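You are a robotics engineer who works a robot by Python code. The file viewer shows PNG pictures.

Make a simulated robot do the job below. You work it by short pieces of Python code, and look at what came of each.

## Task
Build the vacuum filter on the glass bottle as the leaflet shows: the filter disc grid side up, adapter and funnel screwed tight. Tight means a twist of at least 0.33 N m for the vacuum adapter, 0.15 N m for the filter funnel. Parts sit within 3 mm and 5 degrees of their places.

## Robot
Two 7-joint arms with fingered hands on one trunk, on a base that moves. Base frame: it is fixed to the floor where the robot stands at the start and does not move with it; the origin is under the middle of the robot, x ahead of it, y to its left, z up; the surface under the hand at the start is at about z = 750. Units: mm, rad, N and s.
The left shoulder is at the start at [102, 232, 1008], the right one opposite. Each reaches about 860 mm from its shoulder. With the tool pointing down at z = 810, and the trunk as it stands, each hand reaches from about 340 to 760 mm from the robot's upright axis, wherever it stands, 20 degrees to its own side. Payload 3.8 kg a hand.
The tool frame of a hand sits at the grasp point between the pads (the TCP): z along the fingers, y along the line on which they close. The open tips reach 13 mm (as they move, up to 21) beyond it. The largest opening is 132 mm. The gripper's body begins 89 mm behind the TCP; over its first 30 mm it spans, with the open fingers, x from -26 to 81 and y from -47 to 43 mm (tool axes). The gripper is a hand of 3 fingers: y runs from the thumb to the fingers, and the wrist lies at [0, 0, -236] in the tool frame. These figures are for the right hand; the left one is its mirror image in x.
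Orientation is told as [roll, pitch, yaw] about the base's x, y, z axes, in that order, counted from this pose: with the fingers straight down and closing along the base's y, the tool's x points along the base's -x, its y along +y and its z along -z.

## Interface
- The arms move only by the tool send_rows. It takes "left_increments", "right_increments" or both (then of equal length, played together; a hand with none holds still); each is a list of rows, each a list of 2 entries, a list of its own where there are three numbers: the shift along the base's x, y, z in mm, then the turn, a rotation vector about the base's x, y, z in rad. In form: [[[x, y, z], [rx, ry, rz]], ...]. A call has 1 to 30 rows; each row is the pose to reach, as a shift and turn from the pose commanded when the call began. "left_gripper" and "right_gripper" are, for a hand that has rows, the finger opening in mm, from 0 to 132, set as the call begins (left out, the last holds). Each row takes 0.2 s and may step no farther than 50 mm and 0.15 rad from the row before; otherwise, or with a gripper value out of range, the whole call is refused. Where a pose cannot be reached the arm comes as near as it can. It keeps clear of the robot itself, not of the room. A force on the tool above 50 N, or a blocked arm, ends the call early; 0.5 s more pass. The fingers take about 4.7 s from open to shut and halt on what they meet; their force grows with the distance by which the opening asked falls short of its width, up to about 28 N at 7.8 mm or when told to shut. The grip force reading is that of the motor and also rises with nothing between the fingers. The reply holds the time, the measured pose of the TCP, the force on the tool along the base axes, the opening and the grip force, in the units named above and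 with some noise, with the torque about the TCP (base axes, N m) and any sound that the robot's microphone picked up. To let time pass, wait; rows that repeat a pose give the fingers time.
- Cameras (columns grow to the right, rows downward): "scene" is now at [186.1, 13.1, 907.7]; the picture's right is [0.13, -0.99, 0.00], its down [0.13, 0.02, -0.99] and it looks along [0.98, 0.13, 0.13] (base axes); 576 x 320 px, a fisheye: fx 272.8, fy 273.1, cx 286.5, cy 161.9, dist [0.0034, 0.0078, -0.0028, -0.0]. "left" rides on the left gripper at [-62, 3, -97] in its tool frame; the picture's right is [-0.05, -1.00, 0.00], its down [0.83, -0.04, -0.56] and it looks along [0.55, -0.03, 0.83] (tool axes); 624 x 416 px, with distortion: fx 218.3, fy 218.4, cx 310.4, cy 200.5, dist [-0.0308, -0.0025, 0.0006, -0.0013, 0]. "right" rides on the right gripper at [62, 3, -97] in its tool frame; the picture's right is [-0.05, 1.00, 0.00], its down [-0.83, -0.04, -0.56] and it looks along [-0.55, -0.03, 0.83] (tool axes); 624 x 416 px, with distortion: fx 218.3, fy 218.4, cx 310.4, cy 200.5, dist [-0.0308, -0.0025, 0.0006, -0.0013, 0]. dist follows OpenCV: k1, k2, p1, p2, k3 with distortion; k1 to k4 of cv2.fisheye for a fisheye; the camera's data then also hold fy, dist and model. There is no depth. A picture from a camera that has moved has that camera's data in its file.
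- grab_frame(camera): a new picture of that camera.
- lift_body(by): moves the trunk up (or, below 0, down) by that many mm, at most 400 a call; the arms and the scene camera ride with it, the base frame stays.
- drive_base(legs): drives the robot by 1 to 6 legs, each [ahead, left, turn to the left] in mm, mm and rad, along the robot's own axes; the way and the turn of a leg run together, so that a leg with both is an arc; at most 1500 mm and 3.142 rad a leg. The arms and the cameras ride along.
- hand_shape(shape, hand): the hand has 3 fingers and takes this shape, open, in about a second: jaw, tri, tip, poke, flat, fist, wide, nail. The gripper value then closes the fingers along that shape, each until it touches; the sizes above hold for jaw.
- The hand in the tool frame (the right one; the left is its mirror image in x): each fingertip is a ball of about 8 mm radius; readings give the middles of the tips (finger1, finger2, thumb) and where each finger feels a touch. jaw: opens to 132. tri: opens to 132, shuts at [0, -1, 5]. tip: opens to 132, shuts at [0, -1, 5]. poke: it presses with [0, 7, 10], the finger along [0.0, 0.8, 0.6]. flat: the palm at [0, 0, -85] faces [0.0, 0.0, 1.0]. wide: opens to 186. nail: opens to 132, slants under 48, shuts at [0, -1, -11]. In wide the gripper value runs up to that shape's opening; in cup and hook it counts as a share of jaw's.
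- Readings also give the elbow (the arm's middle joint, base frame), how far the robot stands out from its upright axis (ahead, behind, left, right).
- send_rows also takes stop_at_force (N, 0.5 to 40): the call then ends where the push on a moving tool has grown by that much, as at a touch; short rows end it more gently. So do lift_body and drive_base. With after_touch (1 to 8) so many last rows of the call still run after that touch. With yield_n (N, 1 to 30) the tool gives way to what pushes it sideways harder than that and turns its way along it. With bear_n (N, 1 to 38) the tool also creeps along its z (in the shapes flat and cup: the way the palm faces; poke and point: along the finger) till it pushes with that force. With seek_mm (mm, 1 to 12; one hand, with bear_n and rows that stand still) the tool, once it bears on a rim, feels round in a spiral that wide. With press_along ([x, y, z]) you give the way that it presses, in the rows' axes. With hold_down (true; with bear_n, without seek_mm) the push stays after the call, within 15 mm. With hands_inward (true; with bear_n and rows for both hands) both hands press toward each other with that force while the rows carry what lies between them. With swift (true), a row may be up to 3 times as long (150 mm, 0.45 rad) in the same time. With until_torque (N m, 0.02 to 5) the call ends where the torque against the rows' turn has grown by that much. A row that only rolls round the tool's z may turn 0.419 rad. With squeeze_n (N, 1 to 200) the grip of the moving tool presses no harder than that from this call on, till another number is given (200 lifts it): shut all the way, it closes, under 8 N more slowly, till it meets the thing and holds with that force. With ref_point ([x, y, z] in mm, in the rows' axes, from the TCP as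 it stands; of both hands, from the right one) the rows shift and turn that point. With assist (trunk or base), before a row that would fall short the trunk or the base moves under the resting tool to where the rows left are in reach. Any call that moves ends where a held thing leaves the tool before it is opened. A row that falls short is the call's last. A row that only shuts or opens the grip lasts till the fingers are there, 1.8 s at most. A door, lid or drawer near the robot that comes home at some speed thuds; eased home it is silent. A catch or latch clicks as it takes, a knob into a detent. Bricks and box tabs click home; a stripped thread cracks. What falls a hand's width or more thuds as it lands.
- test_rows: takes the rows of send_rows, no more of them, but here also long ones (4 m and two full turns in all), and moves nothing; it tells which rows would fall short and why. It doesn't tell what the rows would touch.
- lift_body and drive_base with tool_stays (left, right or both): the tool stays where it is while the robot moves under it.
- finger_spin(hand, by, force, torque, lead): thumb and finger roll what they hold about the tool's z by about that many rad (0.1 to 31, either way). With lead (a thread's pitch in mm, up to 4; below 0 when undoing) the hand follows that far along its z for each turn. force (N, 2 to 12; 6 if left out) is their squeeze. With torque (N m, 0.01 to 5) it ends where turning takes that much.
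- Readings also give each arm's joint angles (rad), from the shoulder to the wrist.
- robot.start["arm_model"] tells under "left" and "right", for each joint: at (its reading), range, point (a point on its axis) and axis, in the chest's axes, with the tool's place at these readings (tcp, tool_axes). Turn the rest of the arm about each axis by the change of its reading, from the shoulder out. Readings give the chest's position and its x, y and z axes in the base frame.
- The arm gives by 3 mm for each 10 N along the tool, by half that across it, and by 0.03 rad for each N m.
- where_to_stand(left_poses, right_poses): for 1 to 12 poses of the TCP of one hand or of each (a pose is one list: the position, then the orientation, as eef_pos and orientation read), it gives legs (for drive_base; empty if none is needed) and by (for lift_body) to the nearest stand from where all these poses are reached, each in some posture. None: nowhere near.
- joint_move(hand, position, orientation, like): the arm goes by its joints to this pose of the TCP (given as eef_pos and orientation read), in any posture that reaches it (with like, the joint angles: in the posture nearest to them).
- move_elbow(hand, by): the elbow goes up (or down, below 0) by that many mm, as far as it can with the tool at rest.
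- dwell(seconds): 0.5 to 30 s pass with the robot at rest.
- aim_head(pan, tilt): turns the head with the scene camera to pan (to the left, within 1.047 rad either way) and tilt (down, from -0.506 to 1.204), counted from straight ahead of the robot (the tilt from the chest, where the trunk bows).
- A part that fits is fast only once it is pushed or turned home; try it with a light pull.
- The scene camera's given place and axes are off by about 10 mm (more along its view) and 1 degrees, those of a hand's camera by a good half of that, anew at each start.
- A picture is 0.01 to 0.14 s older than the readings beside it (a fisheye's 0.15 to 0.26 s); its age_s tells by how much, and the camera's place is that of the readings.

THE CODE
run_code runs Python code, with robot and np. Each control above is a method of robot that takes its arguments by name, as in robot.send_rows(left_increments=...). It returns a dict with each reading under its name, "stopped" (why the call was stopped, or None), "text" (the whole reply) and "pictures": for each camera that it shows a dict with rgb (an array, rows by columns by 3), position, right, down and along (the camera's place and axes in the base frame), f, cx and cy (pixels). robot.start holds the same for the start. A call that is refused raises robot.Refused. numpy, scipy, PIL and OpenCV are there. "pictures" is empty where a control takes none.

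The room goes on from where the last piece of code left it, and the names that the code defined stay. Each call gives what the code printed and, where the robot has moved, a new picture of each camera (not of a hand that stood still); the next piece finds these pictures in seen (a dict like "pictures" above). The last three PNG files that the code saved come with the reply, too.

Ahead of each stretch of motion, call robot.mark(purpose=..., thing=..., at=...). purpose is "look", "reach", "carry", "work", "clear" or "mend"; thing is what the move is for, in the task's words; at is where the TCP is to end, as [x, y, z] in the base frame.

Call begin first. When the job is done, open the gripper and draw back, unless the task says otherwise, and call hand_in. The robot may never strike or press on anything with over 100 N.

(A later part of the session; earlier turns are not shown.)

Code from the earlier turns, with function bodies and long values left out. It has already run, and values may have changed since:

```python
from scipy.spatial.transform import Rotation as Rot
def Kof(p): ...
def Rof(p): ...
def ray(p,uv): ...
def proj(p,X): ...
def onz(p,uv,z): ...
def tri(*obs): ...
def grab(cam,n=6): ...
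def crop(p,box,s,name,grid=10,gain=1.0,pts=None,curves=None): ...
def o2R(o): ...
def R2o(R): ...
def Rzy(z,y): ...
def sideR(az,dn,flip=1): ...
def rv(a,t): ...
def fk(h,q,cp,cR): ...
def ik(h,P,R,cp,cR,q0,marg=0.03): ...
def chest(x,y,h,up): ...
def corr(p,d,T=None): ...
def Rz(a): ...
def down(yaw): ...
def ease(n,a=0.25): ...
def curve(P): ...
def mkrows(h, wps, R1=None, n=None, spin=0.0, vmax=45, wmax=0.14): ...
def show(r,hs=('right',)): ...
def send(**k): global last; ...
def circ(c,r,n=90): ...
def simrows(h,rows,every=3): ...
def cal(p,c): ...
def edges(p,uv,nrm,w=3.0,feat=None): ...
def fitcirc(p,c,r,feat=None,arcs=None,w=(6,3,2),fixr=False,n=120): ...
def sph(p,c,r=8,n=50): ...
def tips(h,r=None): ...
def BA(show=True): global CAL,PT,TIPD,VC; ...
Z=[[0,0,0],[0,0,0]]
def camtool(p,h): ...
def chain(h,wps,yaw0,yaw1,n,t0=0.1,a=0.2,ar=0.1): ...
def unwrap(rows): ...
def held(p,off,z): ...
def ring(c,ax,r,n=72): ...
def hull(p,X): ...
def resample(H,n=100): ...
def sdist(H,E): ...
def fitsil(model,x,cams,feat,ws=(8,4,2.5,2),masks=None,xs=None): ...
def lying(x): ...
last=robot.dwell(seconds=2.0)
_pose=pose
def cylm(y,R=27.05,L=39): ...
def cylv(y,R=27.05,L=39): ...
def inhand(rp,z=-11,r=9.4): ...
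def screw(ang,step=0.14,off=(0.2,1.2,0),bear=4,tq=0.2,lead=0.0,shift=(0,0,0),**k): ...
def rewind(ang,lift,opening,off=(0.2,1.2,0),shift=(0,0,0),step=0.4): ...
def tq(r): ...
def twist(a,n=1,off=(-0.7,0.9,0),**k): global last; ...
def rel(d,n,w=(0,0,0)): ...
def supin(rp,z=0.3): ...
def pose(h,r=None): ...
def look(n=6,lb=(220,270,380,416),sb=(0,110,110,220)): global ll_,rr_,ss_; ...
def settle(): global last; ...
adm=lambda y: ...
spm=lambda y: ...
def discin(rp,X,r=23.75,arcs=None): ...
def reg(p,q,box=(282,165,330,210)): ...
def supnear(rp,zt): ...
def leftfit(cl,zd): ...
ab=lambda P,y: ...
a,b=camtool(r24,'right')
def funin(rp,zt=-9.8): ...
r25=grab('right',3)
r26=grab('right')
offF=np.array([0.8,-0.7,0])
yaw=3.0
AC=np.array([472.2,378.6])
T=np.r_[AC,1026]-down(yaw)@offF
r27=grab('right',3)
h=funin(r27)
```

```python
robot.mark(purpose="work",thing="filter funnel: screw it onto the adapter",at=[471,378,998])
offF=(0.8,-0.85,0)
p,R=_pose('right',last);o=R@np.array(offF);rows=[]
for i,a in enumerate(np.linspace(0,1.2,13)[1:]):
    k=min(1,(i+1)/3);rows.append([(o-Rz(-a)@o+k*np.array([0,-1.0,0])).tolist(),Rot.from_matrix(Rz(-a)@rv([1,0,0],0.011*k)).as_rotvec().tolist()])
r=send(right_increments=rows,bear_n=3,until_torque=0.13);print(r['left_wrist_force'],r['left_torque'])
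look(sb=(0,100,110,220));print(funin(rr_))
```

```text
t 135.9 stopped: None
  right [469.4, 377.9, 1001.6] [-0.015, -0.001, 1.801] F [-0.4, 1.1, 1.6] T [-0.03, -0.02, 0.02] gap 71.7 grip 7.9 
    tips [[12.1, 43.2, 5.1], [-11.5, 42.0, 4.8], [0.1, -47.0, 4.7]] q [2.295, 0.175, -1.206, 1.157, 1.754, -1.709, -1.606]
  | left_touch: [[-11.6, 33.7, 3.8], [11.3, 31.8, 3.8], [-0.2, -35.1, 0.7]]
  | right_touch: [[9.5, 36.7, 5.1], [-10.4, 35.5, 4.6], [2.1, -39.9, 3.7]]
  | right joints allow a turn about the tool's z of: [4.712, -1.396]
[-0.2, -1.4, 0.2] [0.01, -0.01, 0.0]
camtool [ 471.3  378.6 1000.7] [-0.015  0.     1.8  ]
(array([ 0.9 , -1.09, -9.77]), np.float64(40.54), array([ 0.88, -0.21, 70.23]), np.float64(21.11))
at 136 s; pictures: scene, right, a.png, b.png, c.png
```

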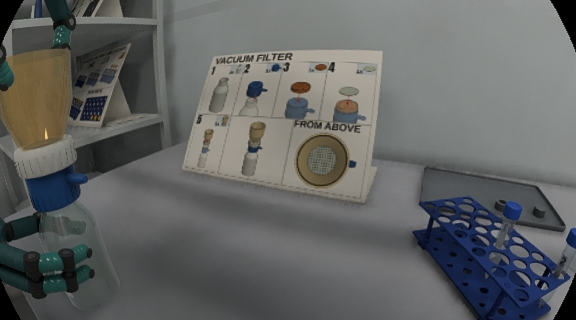

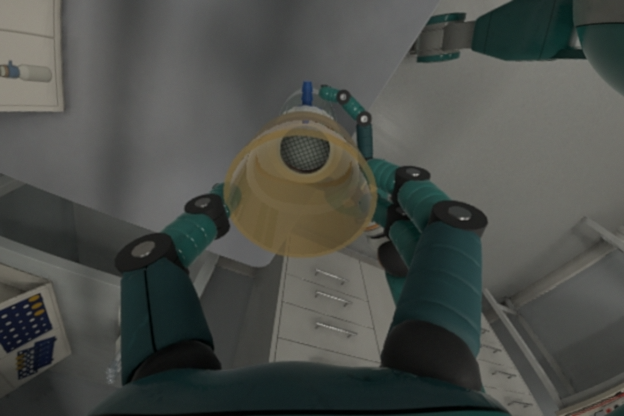

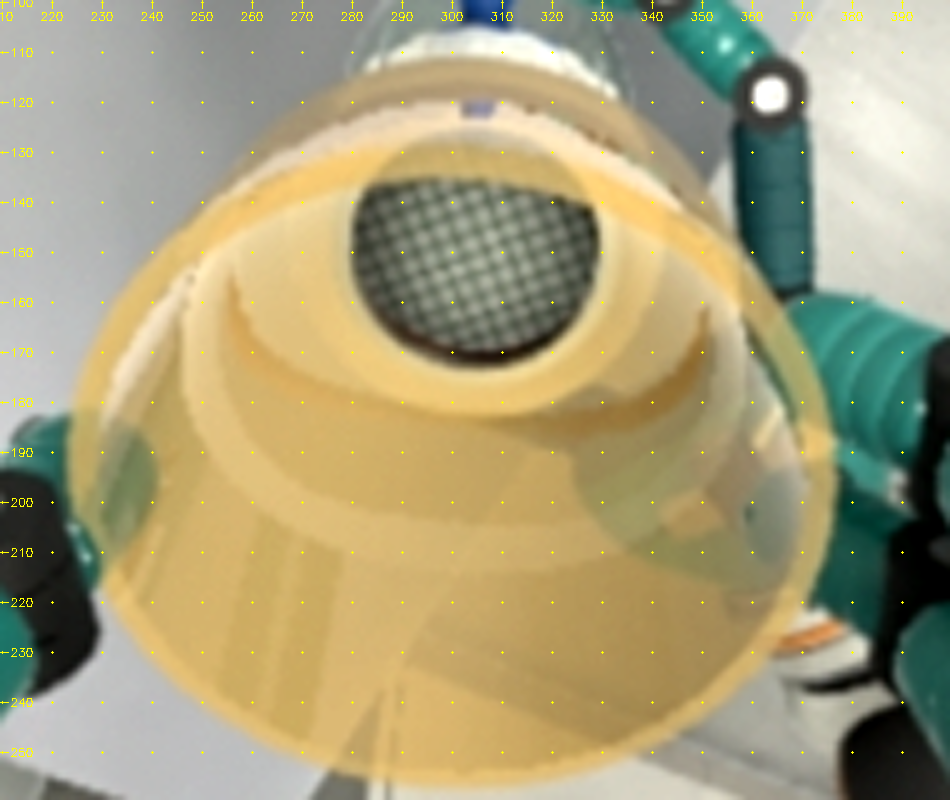

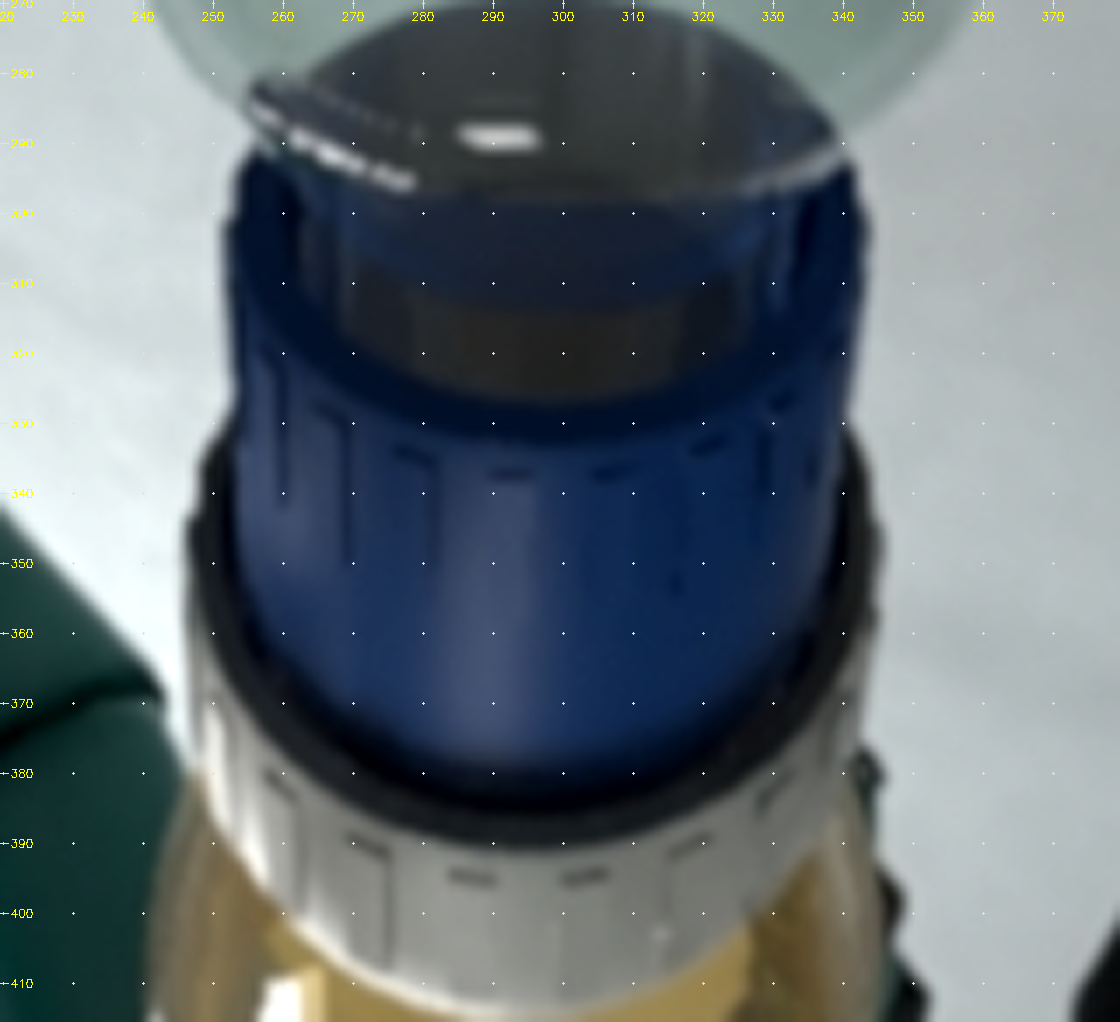

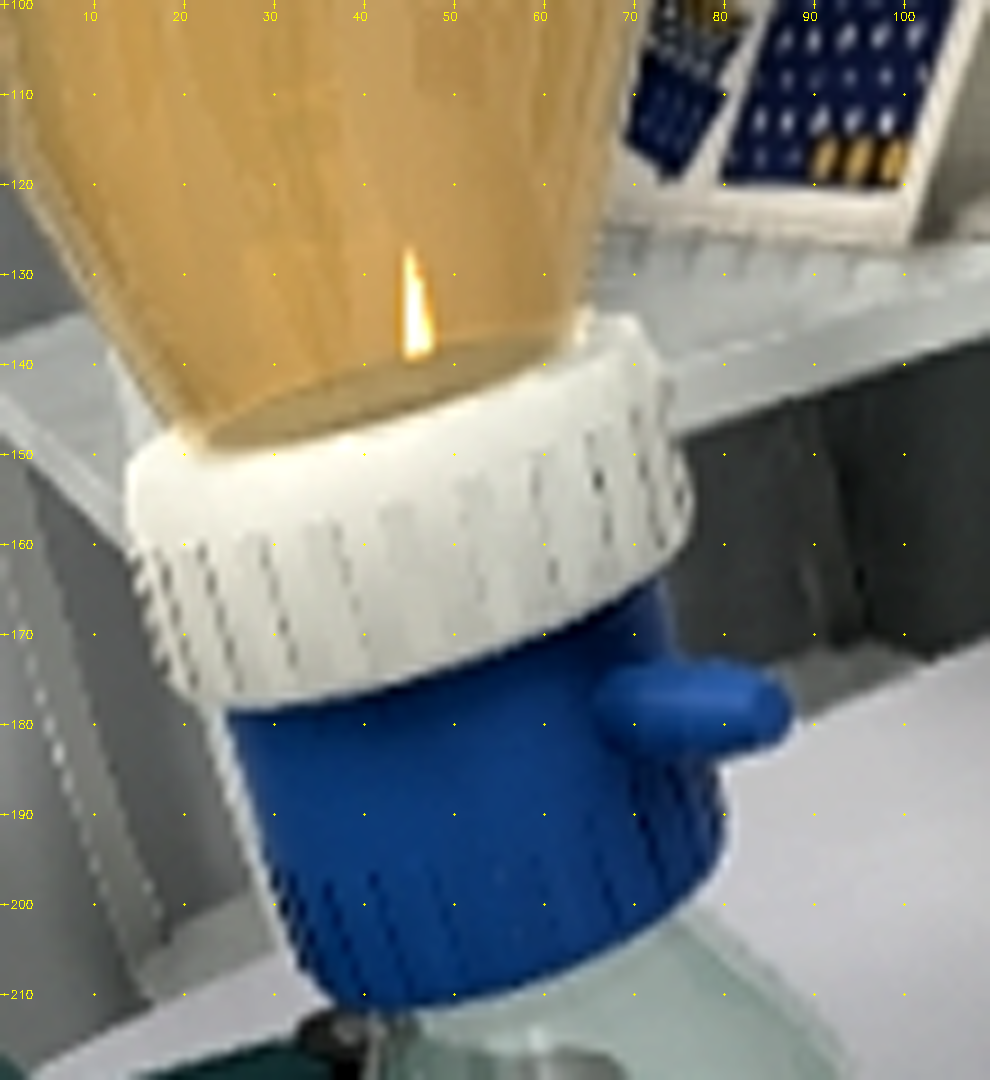

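```python
def screw2(ang,step,tq,bear=3,roll=-0.006,shift=(0,0,0),off=(0.8,-1.0,0)):
    p,R=_pose('right',last);o=R@np.array(off);ro,pi_,ya=last['right_orientation'];rows=[];n=int(np.ceil(ang/step-1e-9))
    for i,a in enumerate(np.linspace(0,ang,n+1)[1:]):
        k=min(1,(i+1)/4);Rn=o2R([ro+(roll-ro)*k,pi_*(1-k),ya-a])
        rows.append([(o-Rz(-a)@o+k*np.array(shift)).tolist(),Rot.from_matrix(Rn@R.T).as_rotvec().tolist()])
    r=send(right_increments=unwrap(rows),bear_n=bear,until_torque=tq);print('LEFT',r['left_wrist_force'],r['left_torque']);return r
screw2(2.2,0.1,0.11,shift=(0.3,0.5,0));look(sb=(0,100,110,220));print(funin(rr_))
```

```text
t 140.7 stopped: None
  right [473.1, 378.1, 999.2] [-0.003, 0.0, -0.405] F [0.6, -0.3, 2.0] T [-0.02, 0.0, 0.0] gap 71.7 grip 8.6 
    tips [[12.1, 43.2, 5.1], [-11.5, 42.0, 4.8], [0.1, -47.0, 4.7]] q [2.306, 0.175, -1.232, 1.131, 1.789, -1.696, 0.576]
  | left_touch: [[-11.7, 32.8, 3.6], [10.8, 30.8, 3.8], [0.1, -35.4, 1.0]]
  | right_touch: [[11.1, 37.4, 5.1], [-10.6, 36.8, 4.9], [1.6, -39.9, 3.0]]
  | right joints allow a turn about the tool's z of: [2.443, -3.491]
LEFT [0.8, -0.3, 0.3] [0.02, 0.02, -0.01]
camtool [472.7 377.5 999.3] [-0.004 -0.003 -0.406]
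(array([ 0.91, -0.88, -9.79]), np.float64(40.64), array([ 1.24, -0.58, 70.2 ]), np.float64(21.05))
at 141 s; pictures: scene, right, a.png, b.png, c.png
```

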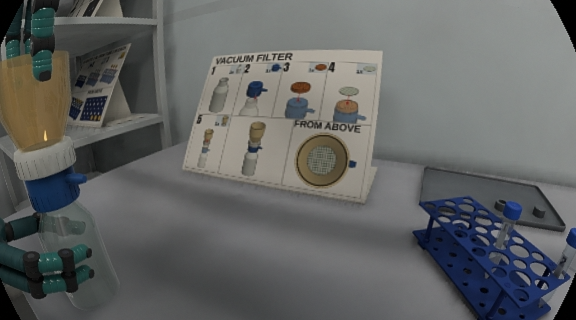

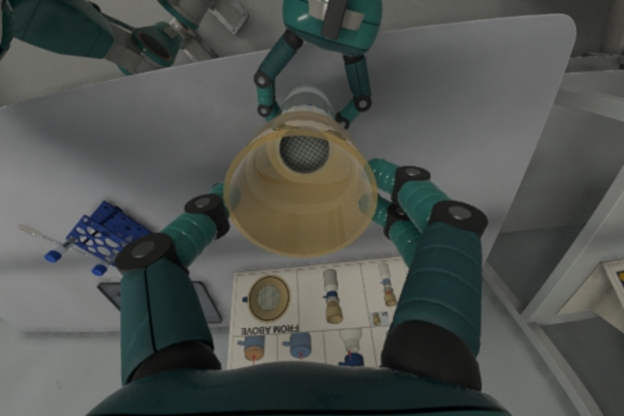

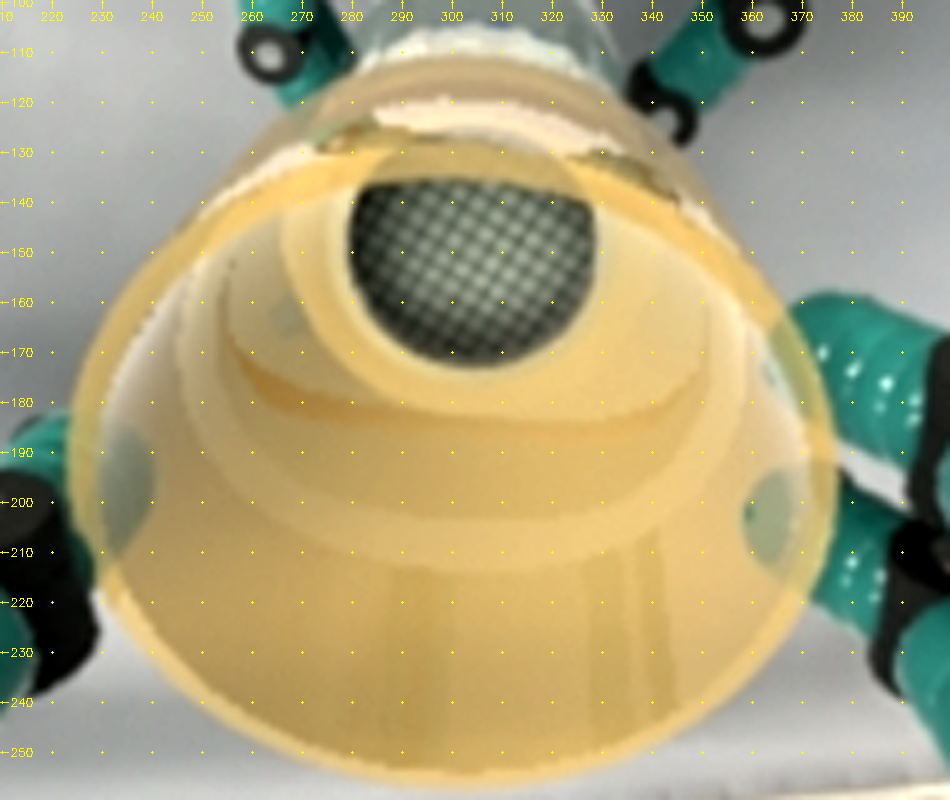

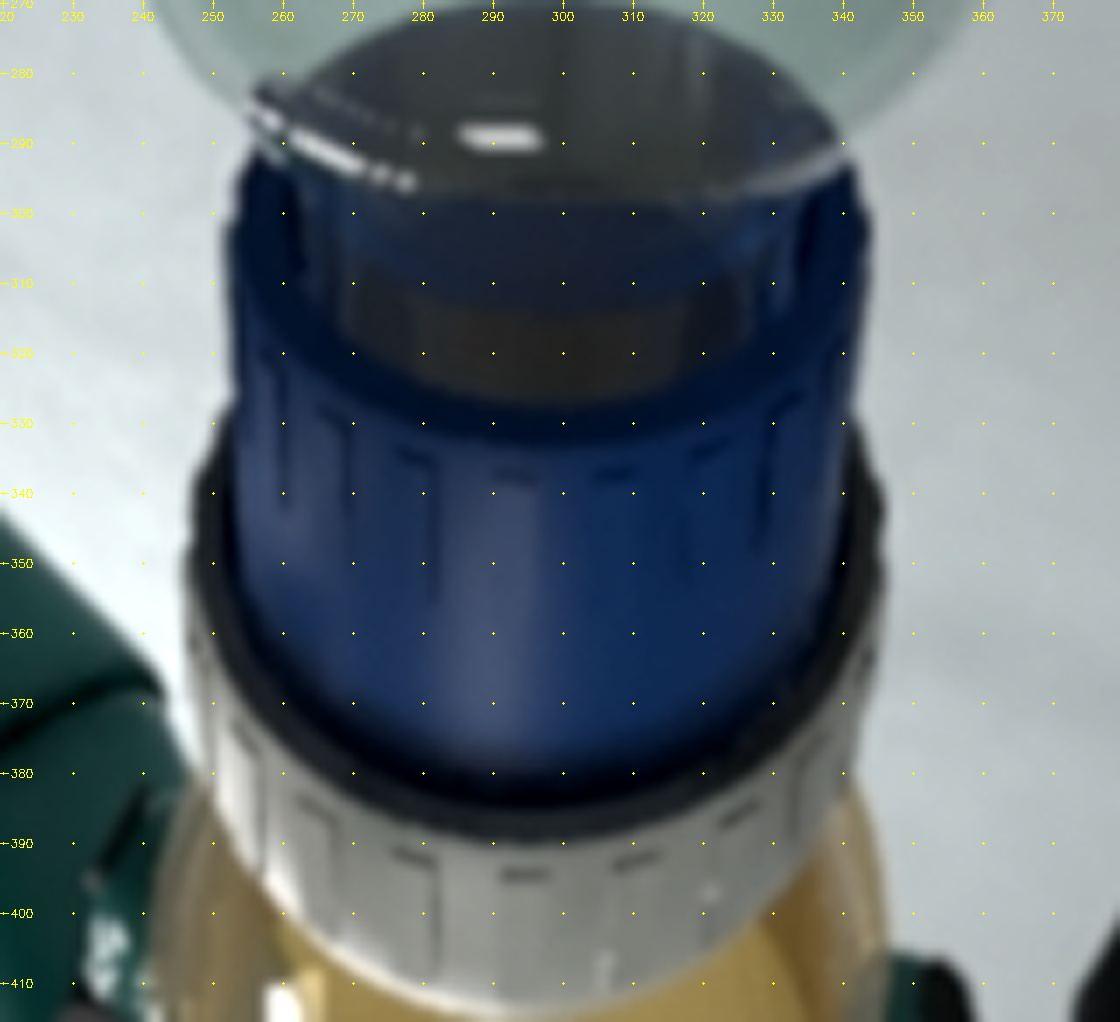

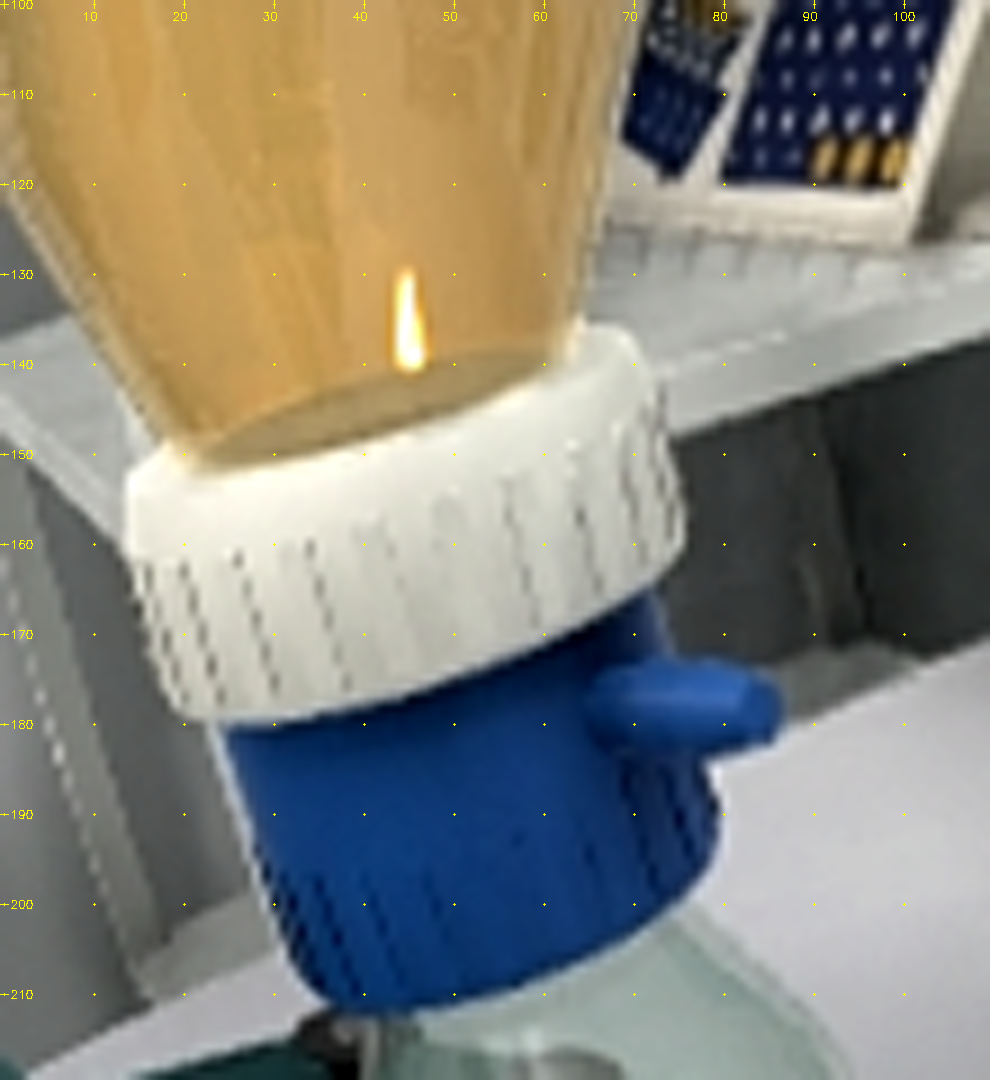

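```python
screw(2.3,step=0.09,tq=0.1,off=(0.8,-0.9,0),bear=3);look(sb=(0,100,110,220));print(funin(rr_))
```

```text
t 146.3 stopped: None
  right [471.5, 377.1, 996.3] [-0.008, 0.002, -2.697] F [-0.9, -0.8, 2.4] T [0.05, 0.0, 0.08] gap 71.7 grip 8.0 
    tips [[12.1, 43.2, 5.1], [-11.5, 42.0, 4.8], [0.1, -47.0, 4.7]] q [2.335, 0.201, -1.29, 1.166, 1.843, -1.642, 2.876]
  | left_touch: [[-11.7, 32.9, 4.2], [10.6, 30.7, 3.7], [-0.1, -34.7, 1.4]]
  | right_touch: [[10.5, 37.1, 5.2], [-10.2, 36.6, 4.8], [1.6, -39.4, 3.4]]
  | right joints allow a turn about the tool's z of: [0.175, -5.76]
  LEFT [473.1, 374.7, 817.0] [0.007, 1.286, 2.436] [1.3, -0.7, 0.0] [-0.01, 0.03, -0.03]
camtool [470.7 377.3 998.5] [-0.007  0.003 -2.698]
(array([ 0.83, -0.88, -9.79]), np.float64(40.66), array([ 1.1 , -0.6 , 70.22]), np.float64(21.15))
at 146 s; pictures: scene, right, a.png, b.png, c.png
```

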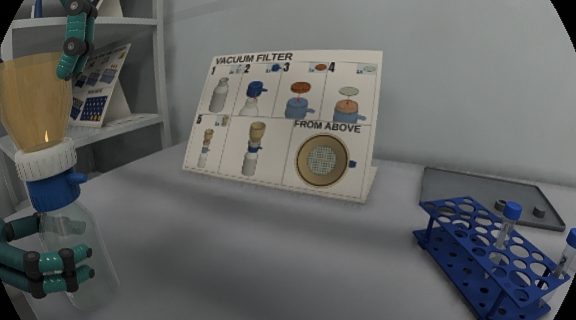

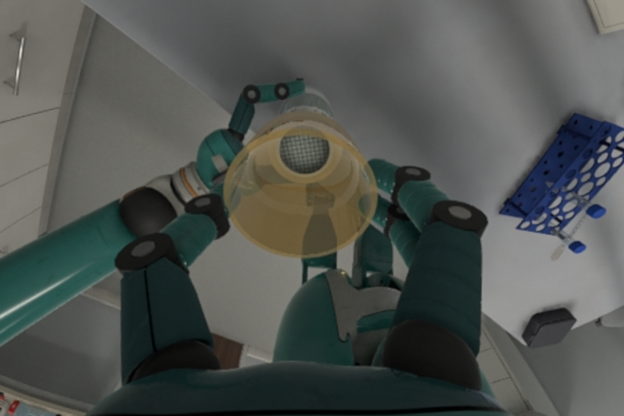

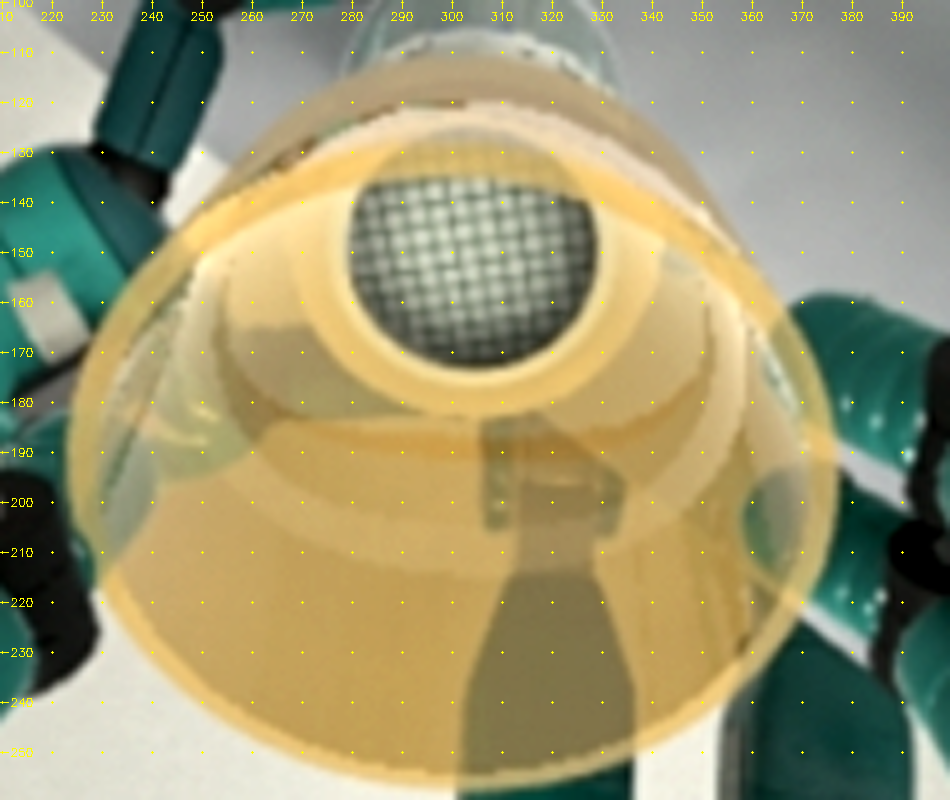

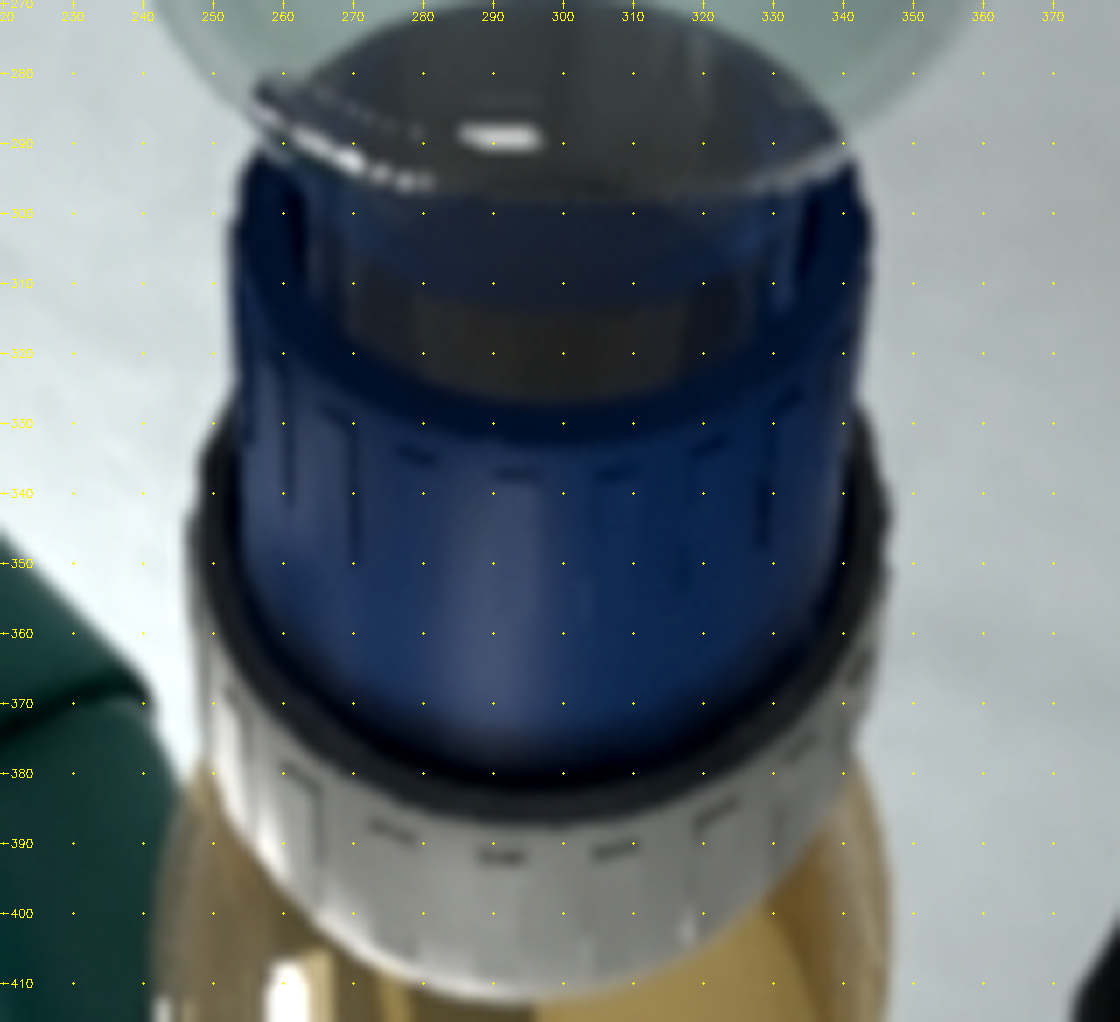

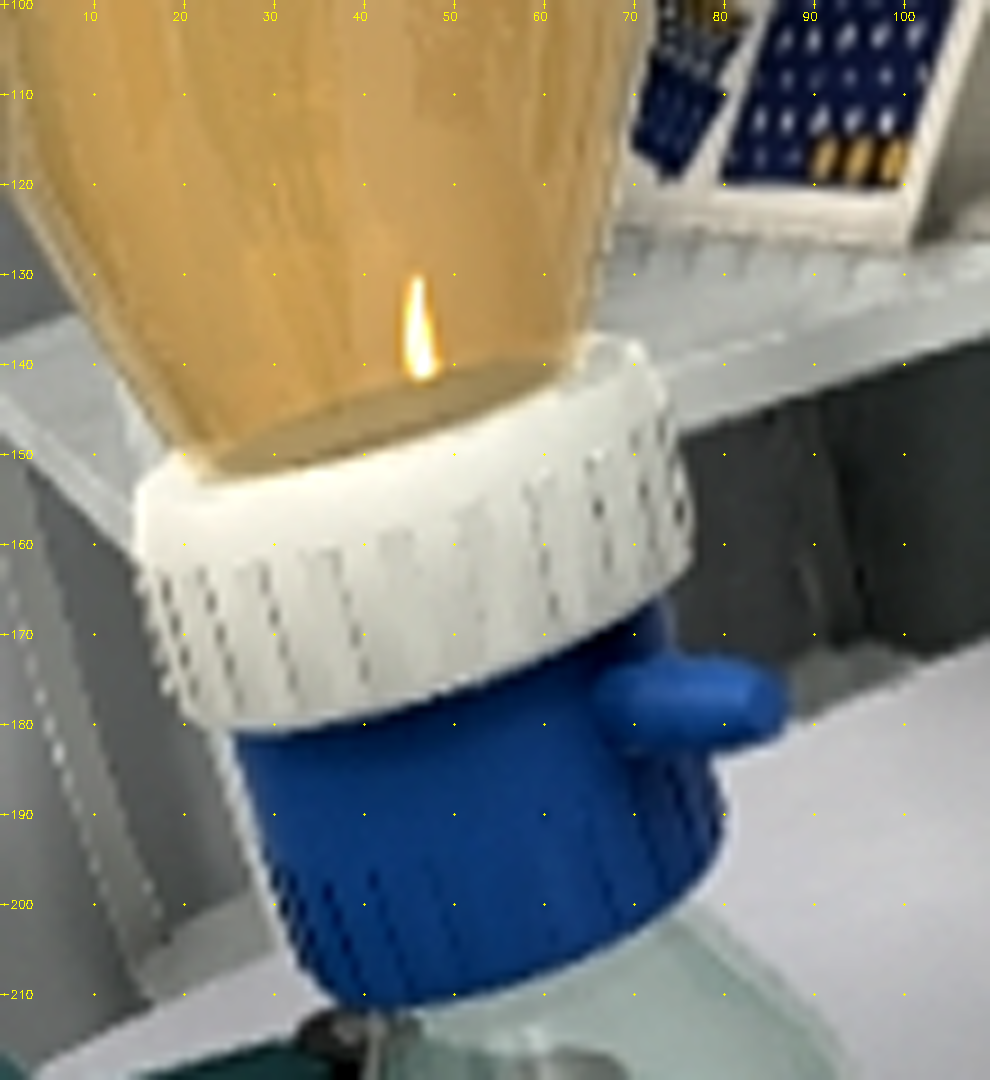

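```python
rewind(4.7,0,90,off=(0.8,-0.9,0),shift=(-0.2,-0.2,0.6));look(3,sb=(0,100,110,220));h=funin(rr_);print(h)
```

```text
t 150.7 stopped: None
  right [471.1, 378.4, 997.3] [-0.002, 0.002, 2.003] F [0.3, -1.2, -0.3] T [0.0, -0.02, 0.0] gap 86.3 grip 0.0 
    tips [[12.2, 53.8, 4.1], [-11.9, 53.8, 4.9], [-0.7, -53.9, 4.1]] q [2.232, 0.145, -1.11, 1.145, 1.662, -1.78, -1.806]
  | left_touch: [[-12.2, 33.0, 3.9], [11.5, 30.3, 3.6], [-0.4, -34.4, 1.2]]
  | right joints allow a turn about the tool's z of: [4.887, -1.047]
camtool [470.9 379.5 997.1] [-0.002  0.002  2.004]
(array([-1.25, -0.58, -9.8 ]), np.float64(40.77), array([-0.96, -0.52, 70.21]), np.float64(21.18))
at 151 s; pictures: scene, right, a.png, b.png, c.png
```

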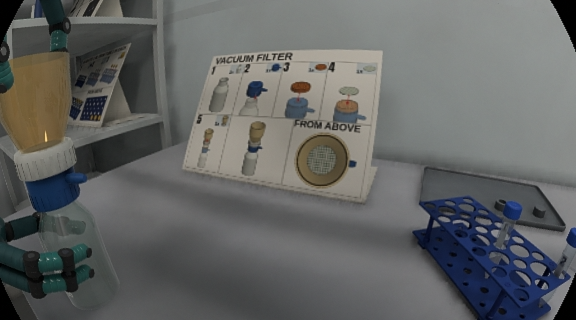

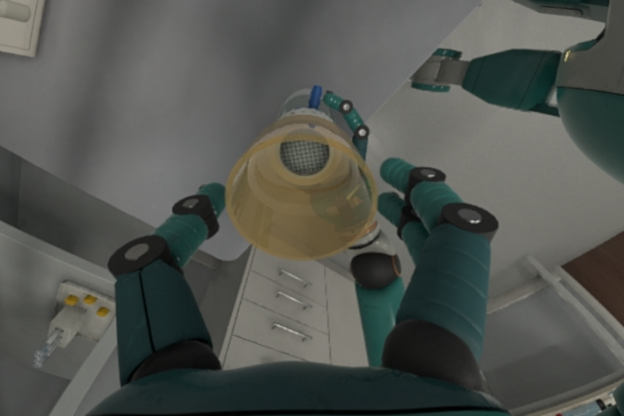

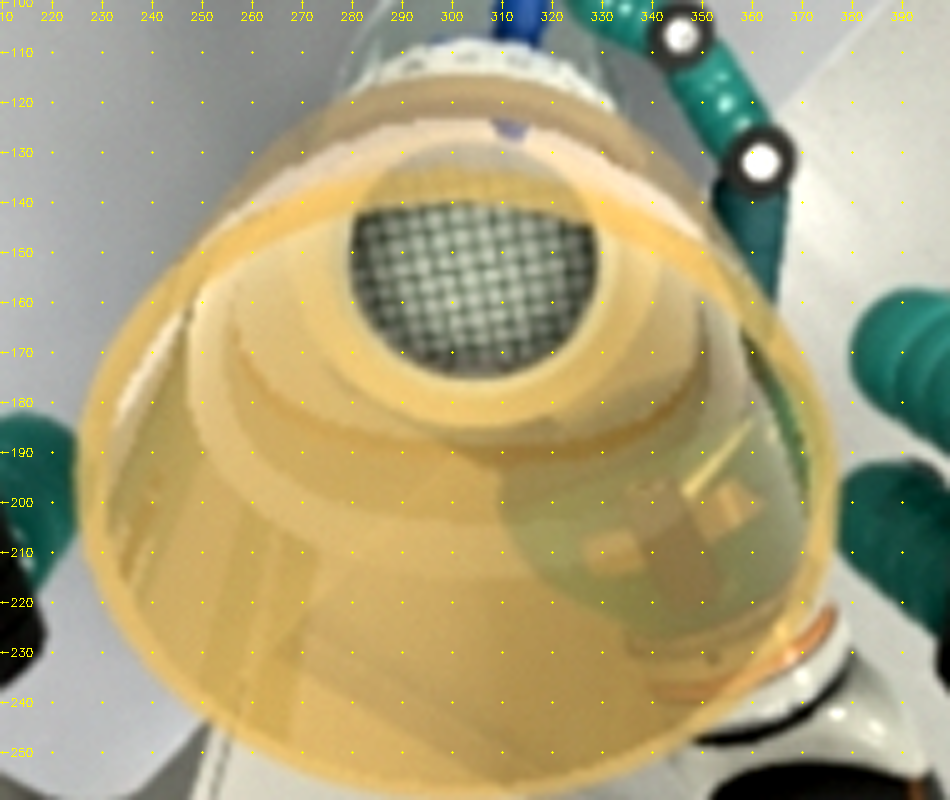

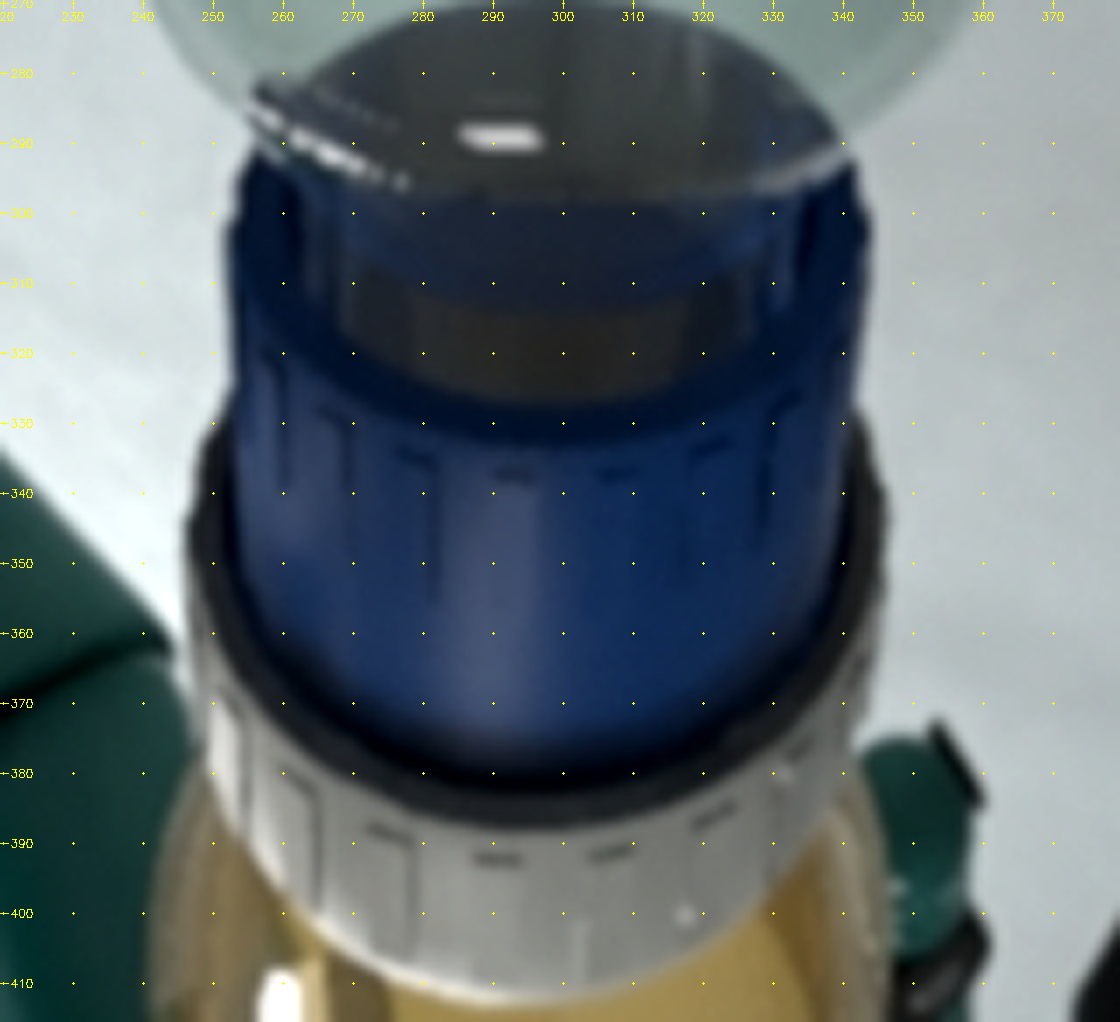

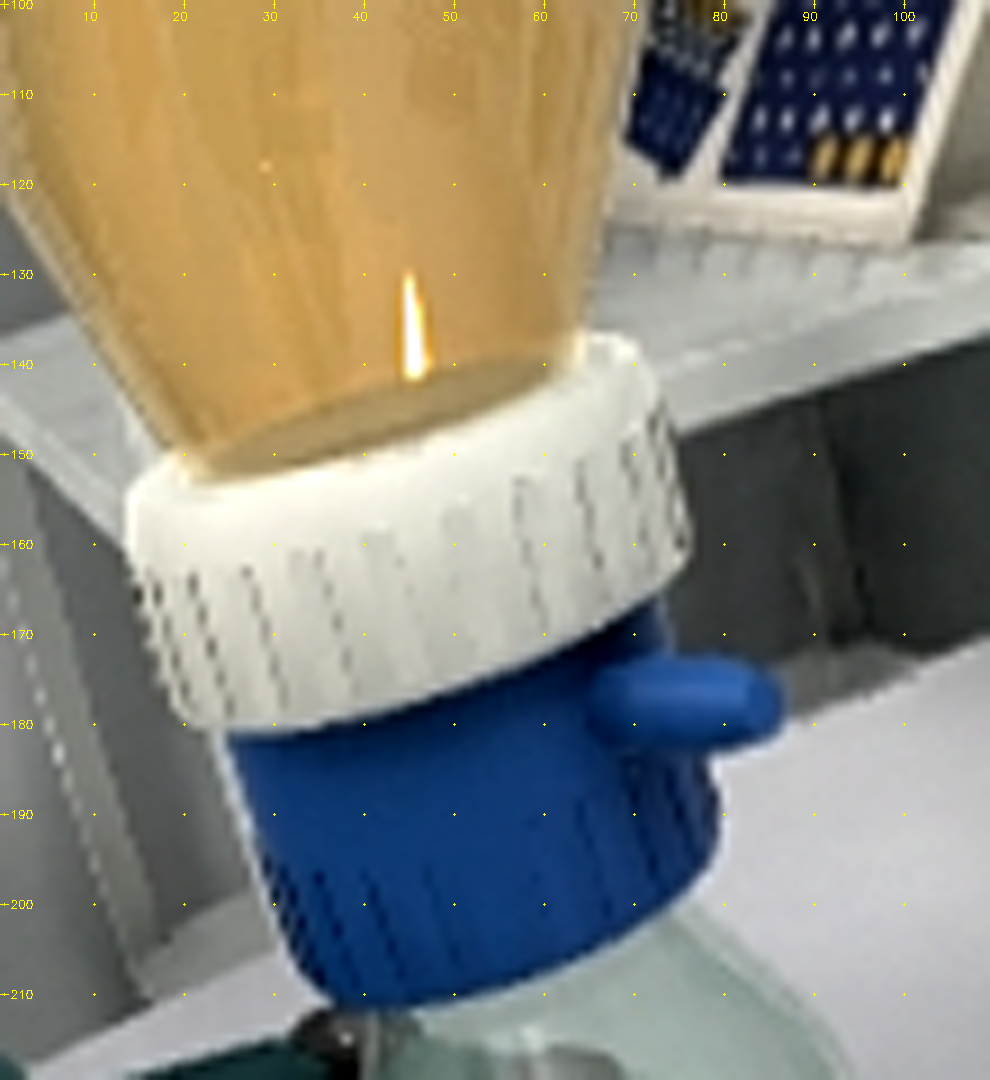

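```python
p,R=_pose('right',last);d=R@np.array([-1.3,-0.6,0])
send(right_increments=[[d.tolist(),[0,0,0]]]*5,right_gripper=0,squeeze_n=10)
h=funin(grab('right',3));print(h)
if last['right_grip_force']>7:
    screw(2.4,step=0.08,tq=0.11,off=(h[0][0],h[0][1],0),bear=3);look(sb=(0,100,110,220));print(funin(rr_))
```

```text
t 152.2 stopped: None
  right [471.4, 379.6, 997.5] [-0.001, 0.005, 1.998] F [-0.3, -0.1, 0.5] T [-0.01, 0.04, 0.05] gap 71.2 grip 9.9 
    tips [[11.8, 42.6, 5.0], [-11.2, 40.6, 5.0], [0.1, -46.5, 3.9]] q [2.236, 0.138, -1.11, 1.134, 1.662, -1.782, -1.805]
  | left_mean force: [0.28, 0.28, 0.45]
  | left_touch: [[-11.8, 33.6, 4.6], [11.0, 30.7, 5.0], [-0.7, -35.0, 1.6]]
  | right_mean force: [-0.43, -0.09, 0.02]
  | right_touch: [[9.8, 37.3, 5.2], [-9.6, 36.4, 5.3], [1.2, -40.7, 3.9]]
  | right joints allow a turn about the tool's z of: [4.887, -1.047]
(array([ 1.08, -1.25, -9.8 ]), np.float64(40.55), array([ 1.13, -1.26, 70.21]), np.float64(21.11))
t 158.5 stopped: None
  right [473.2, 379.3, 995.3] [0.001, 0.0, -0.398] F [0.5, -0.2, 3.1] T [0.01, 0.03, 0.0] gap 70.6 grip 10.4 
    tips [[11.8, 42.6, 5.0], [-11.2, 40.6, 5.0], [0.0, -48.0, 3.7]] q [2.215, 0.134, -1.086, 1.133, 1.63, -1.794, 0.585]
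  | left_touch: [[-12.1, 33.1, 4.0], [10.3, 31.5, 3.8], [-0.2, -35.3, 1.2]]
  | right_touch: [[9.8, 36.8, 4.6], [-10.3, 35.4, 4.9], [2.1, -41.2, 2.3]]
  | right joints allow a turn about the tool's z of: [2.443, -3.491]
  LEFT [472.9, 374.9, 817.0] [0.0, 1.285, 2.432] [-0.1, 0.0, 0.3] [-0.02, -0.02, -0.02]
camtool [473.8 378.4 995.3] [-0.     0.    -0.399]
(array([ 0.72, -1.99, -9.8 ]), np.float64(40.82), array([ 1.3 , -2.05, 70.21]), np.float64(21.17))
at 159 s; pictures: scene, right, a.png, b.png, c.png
```

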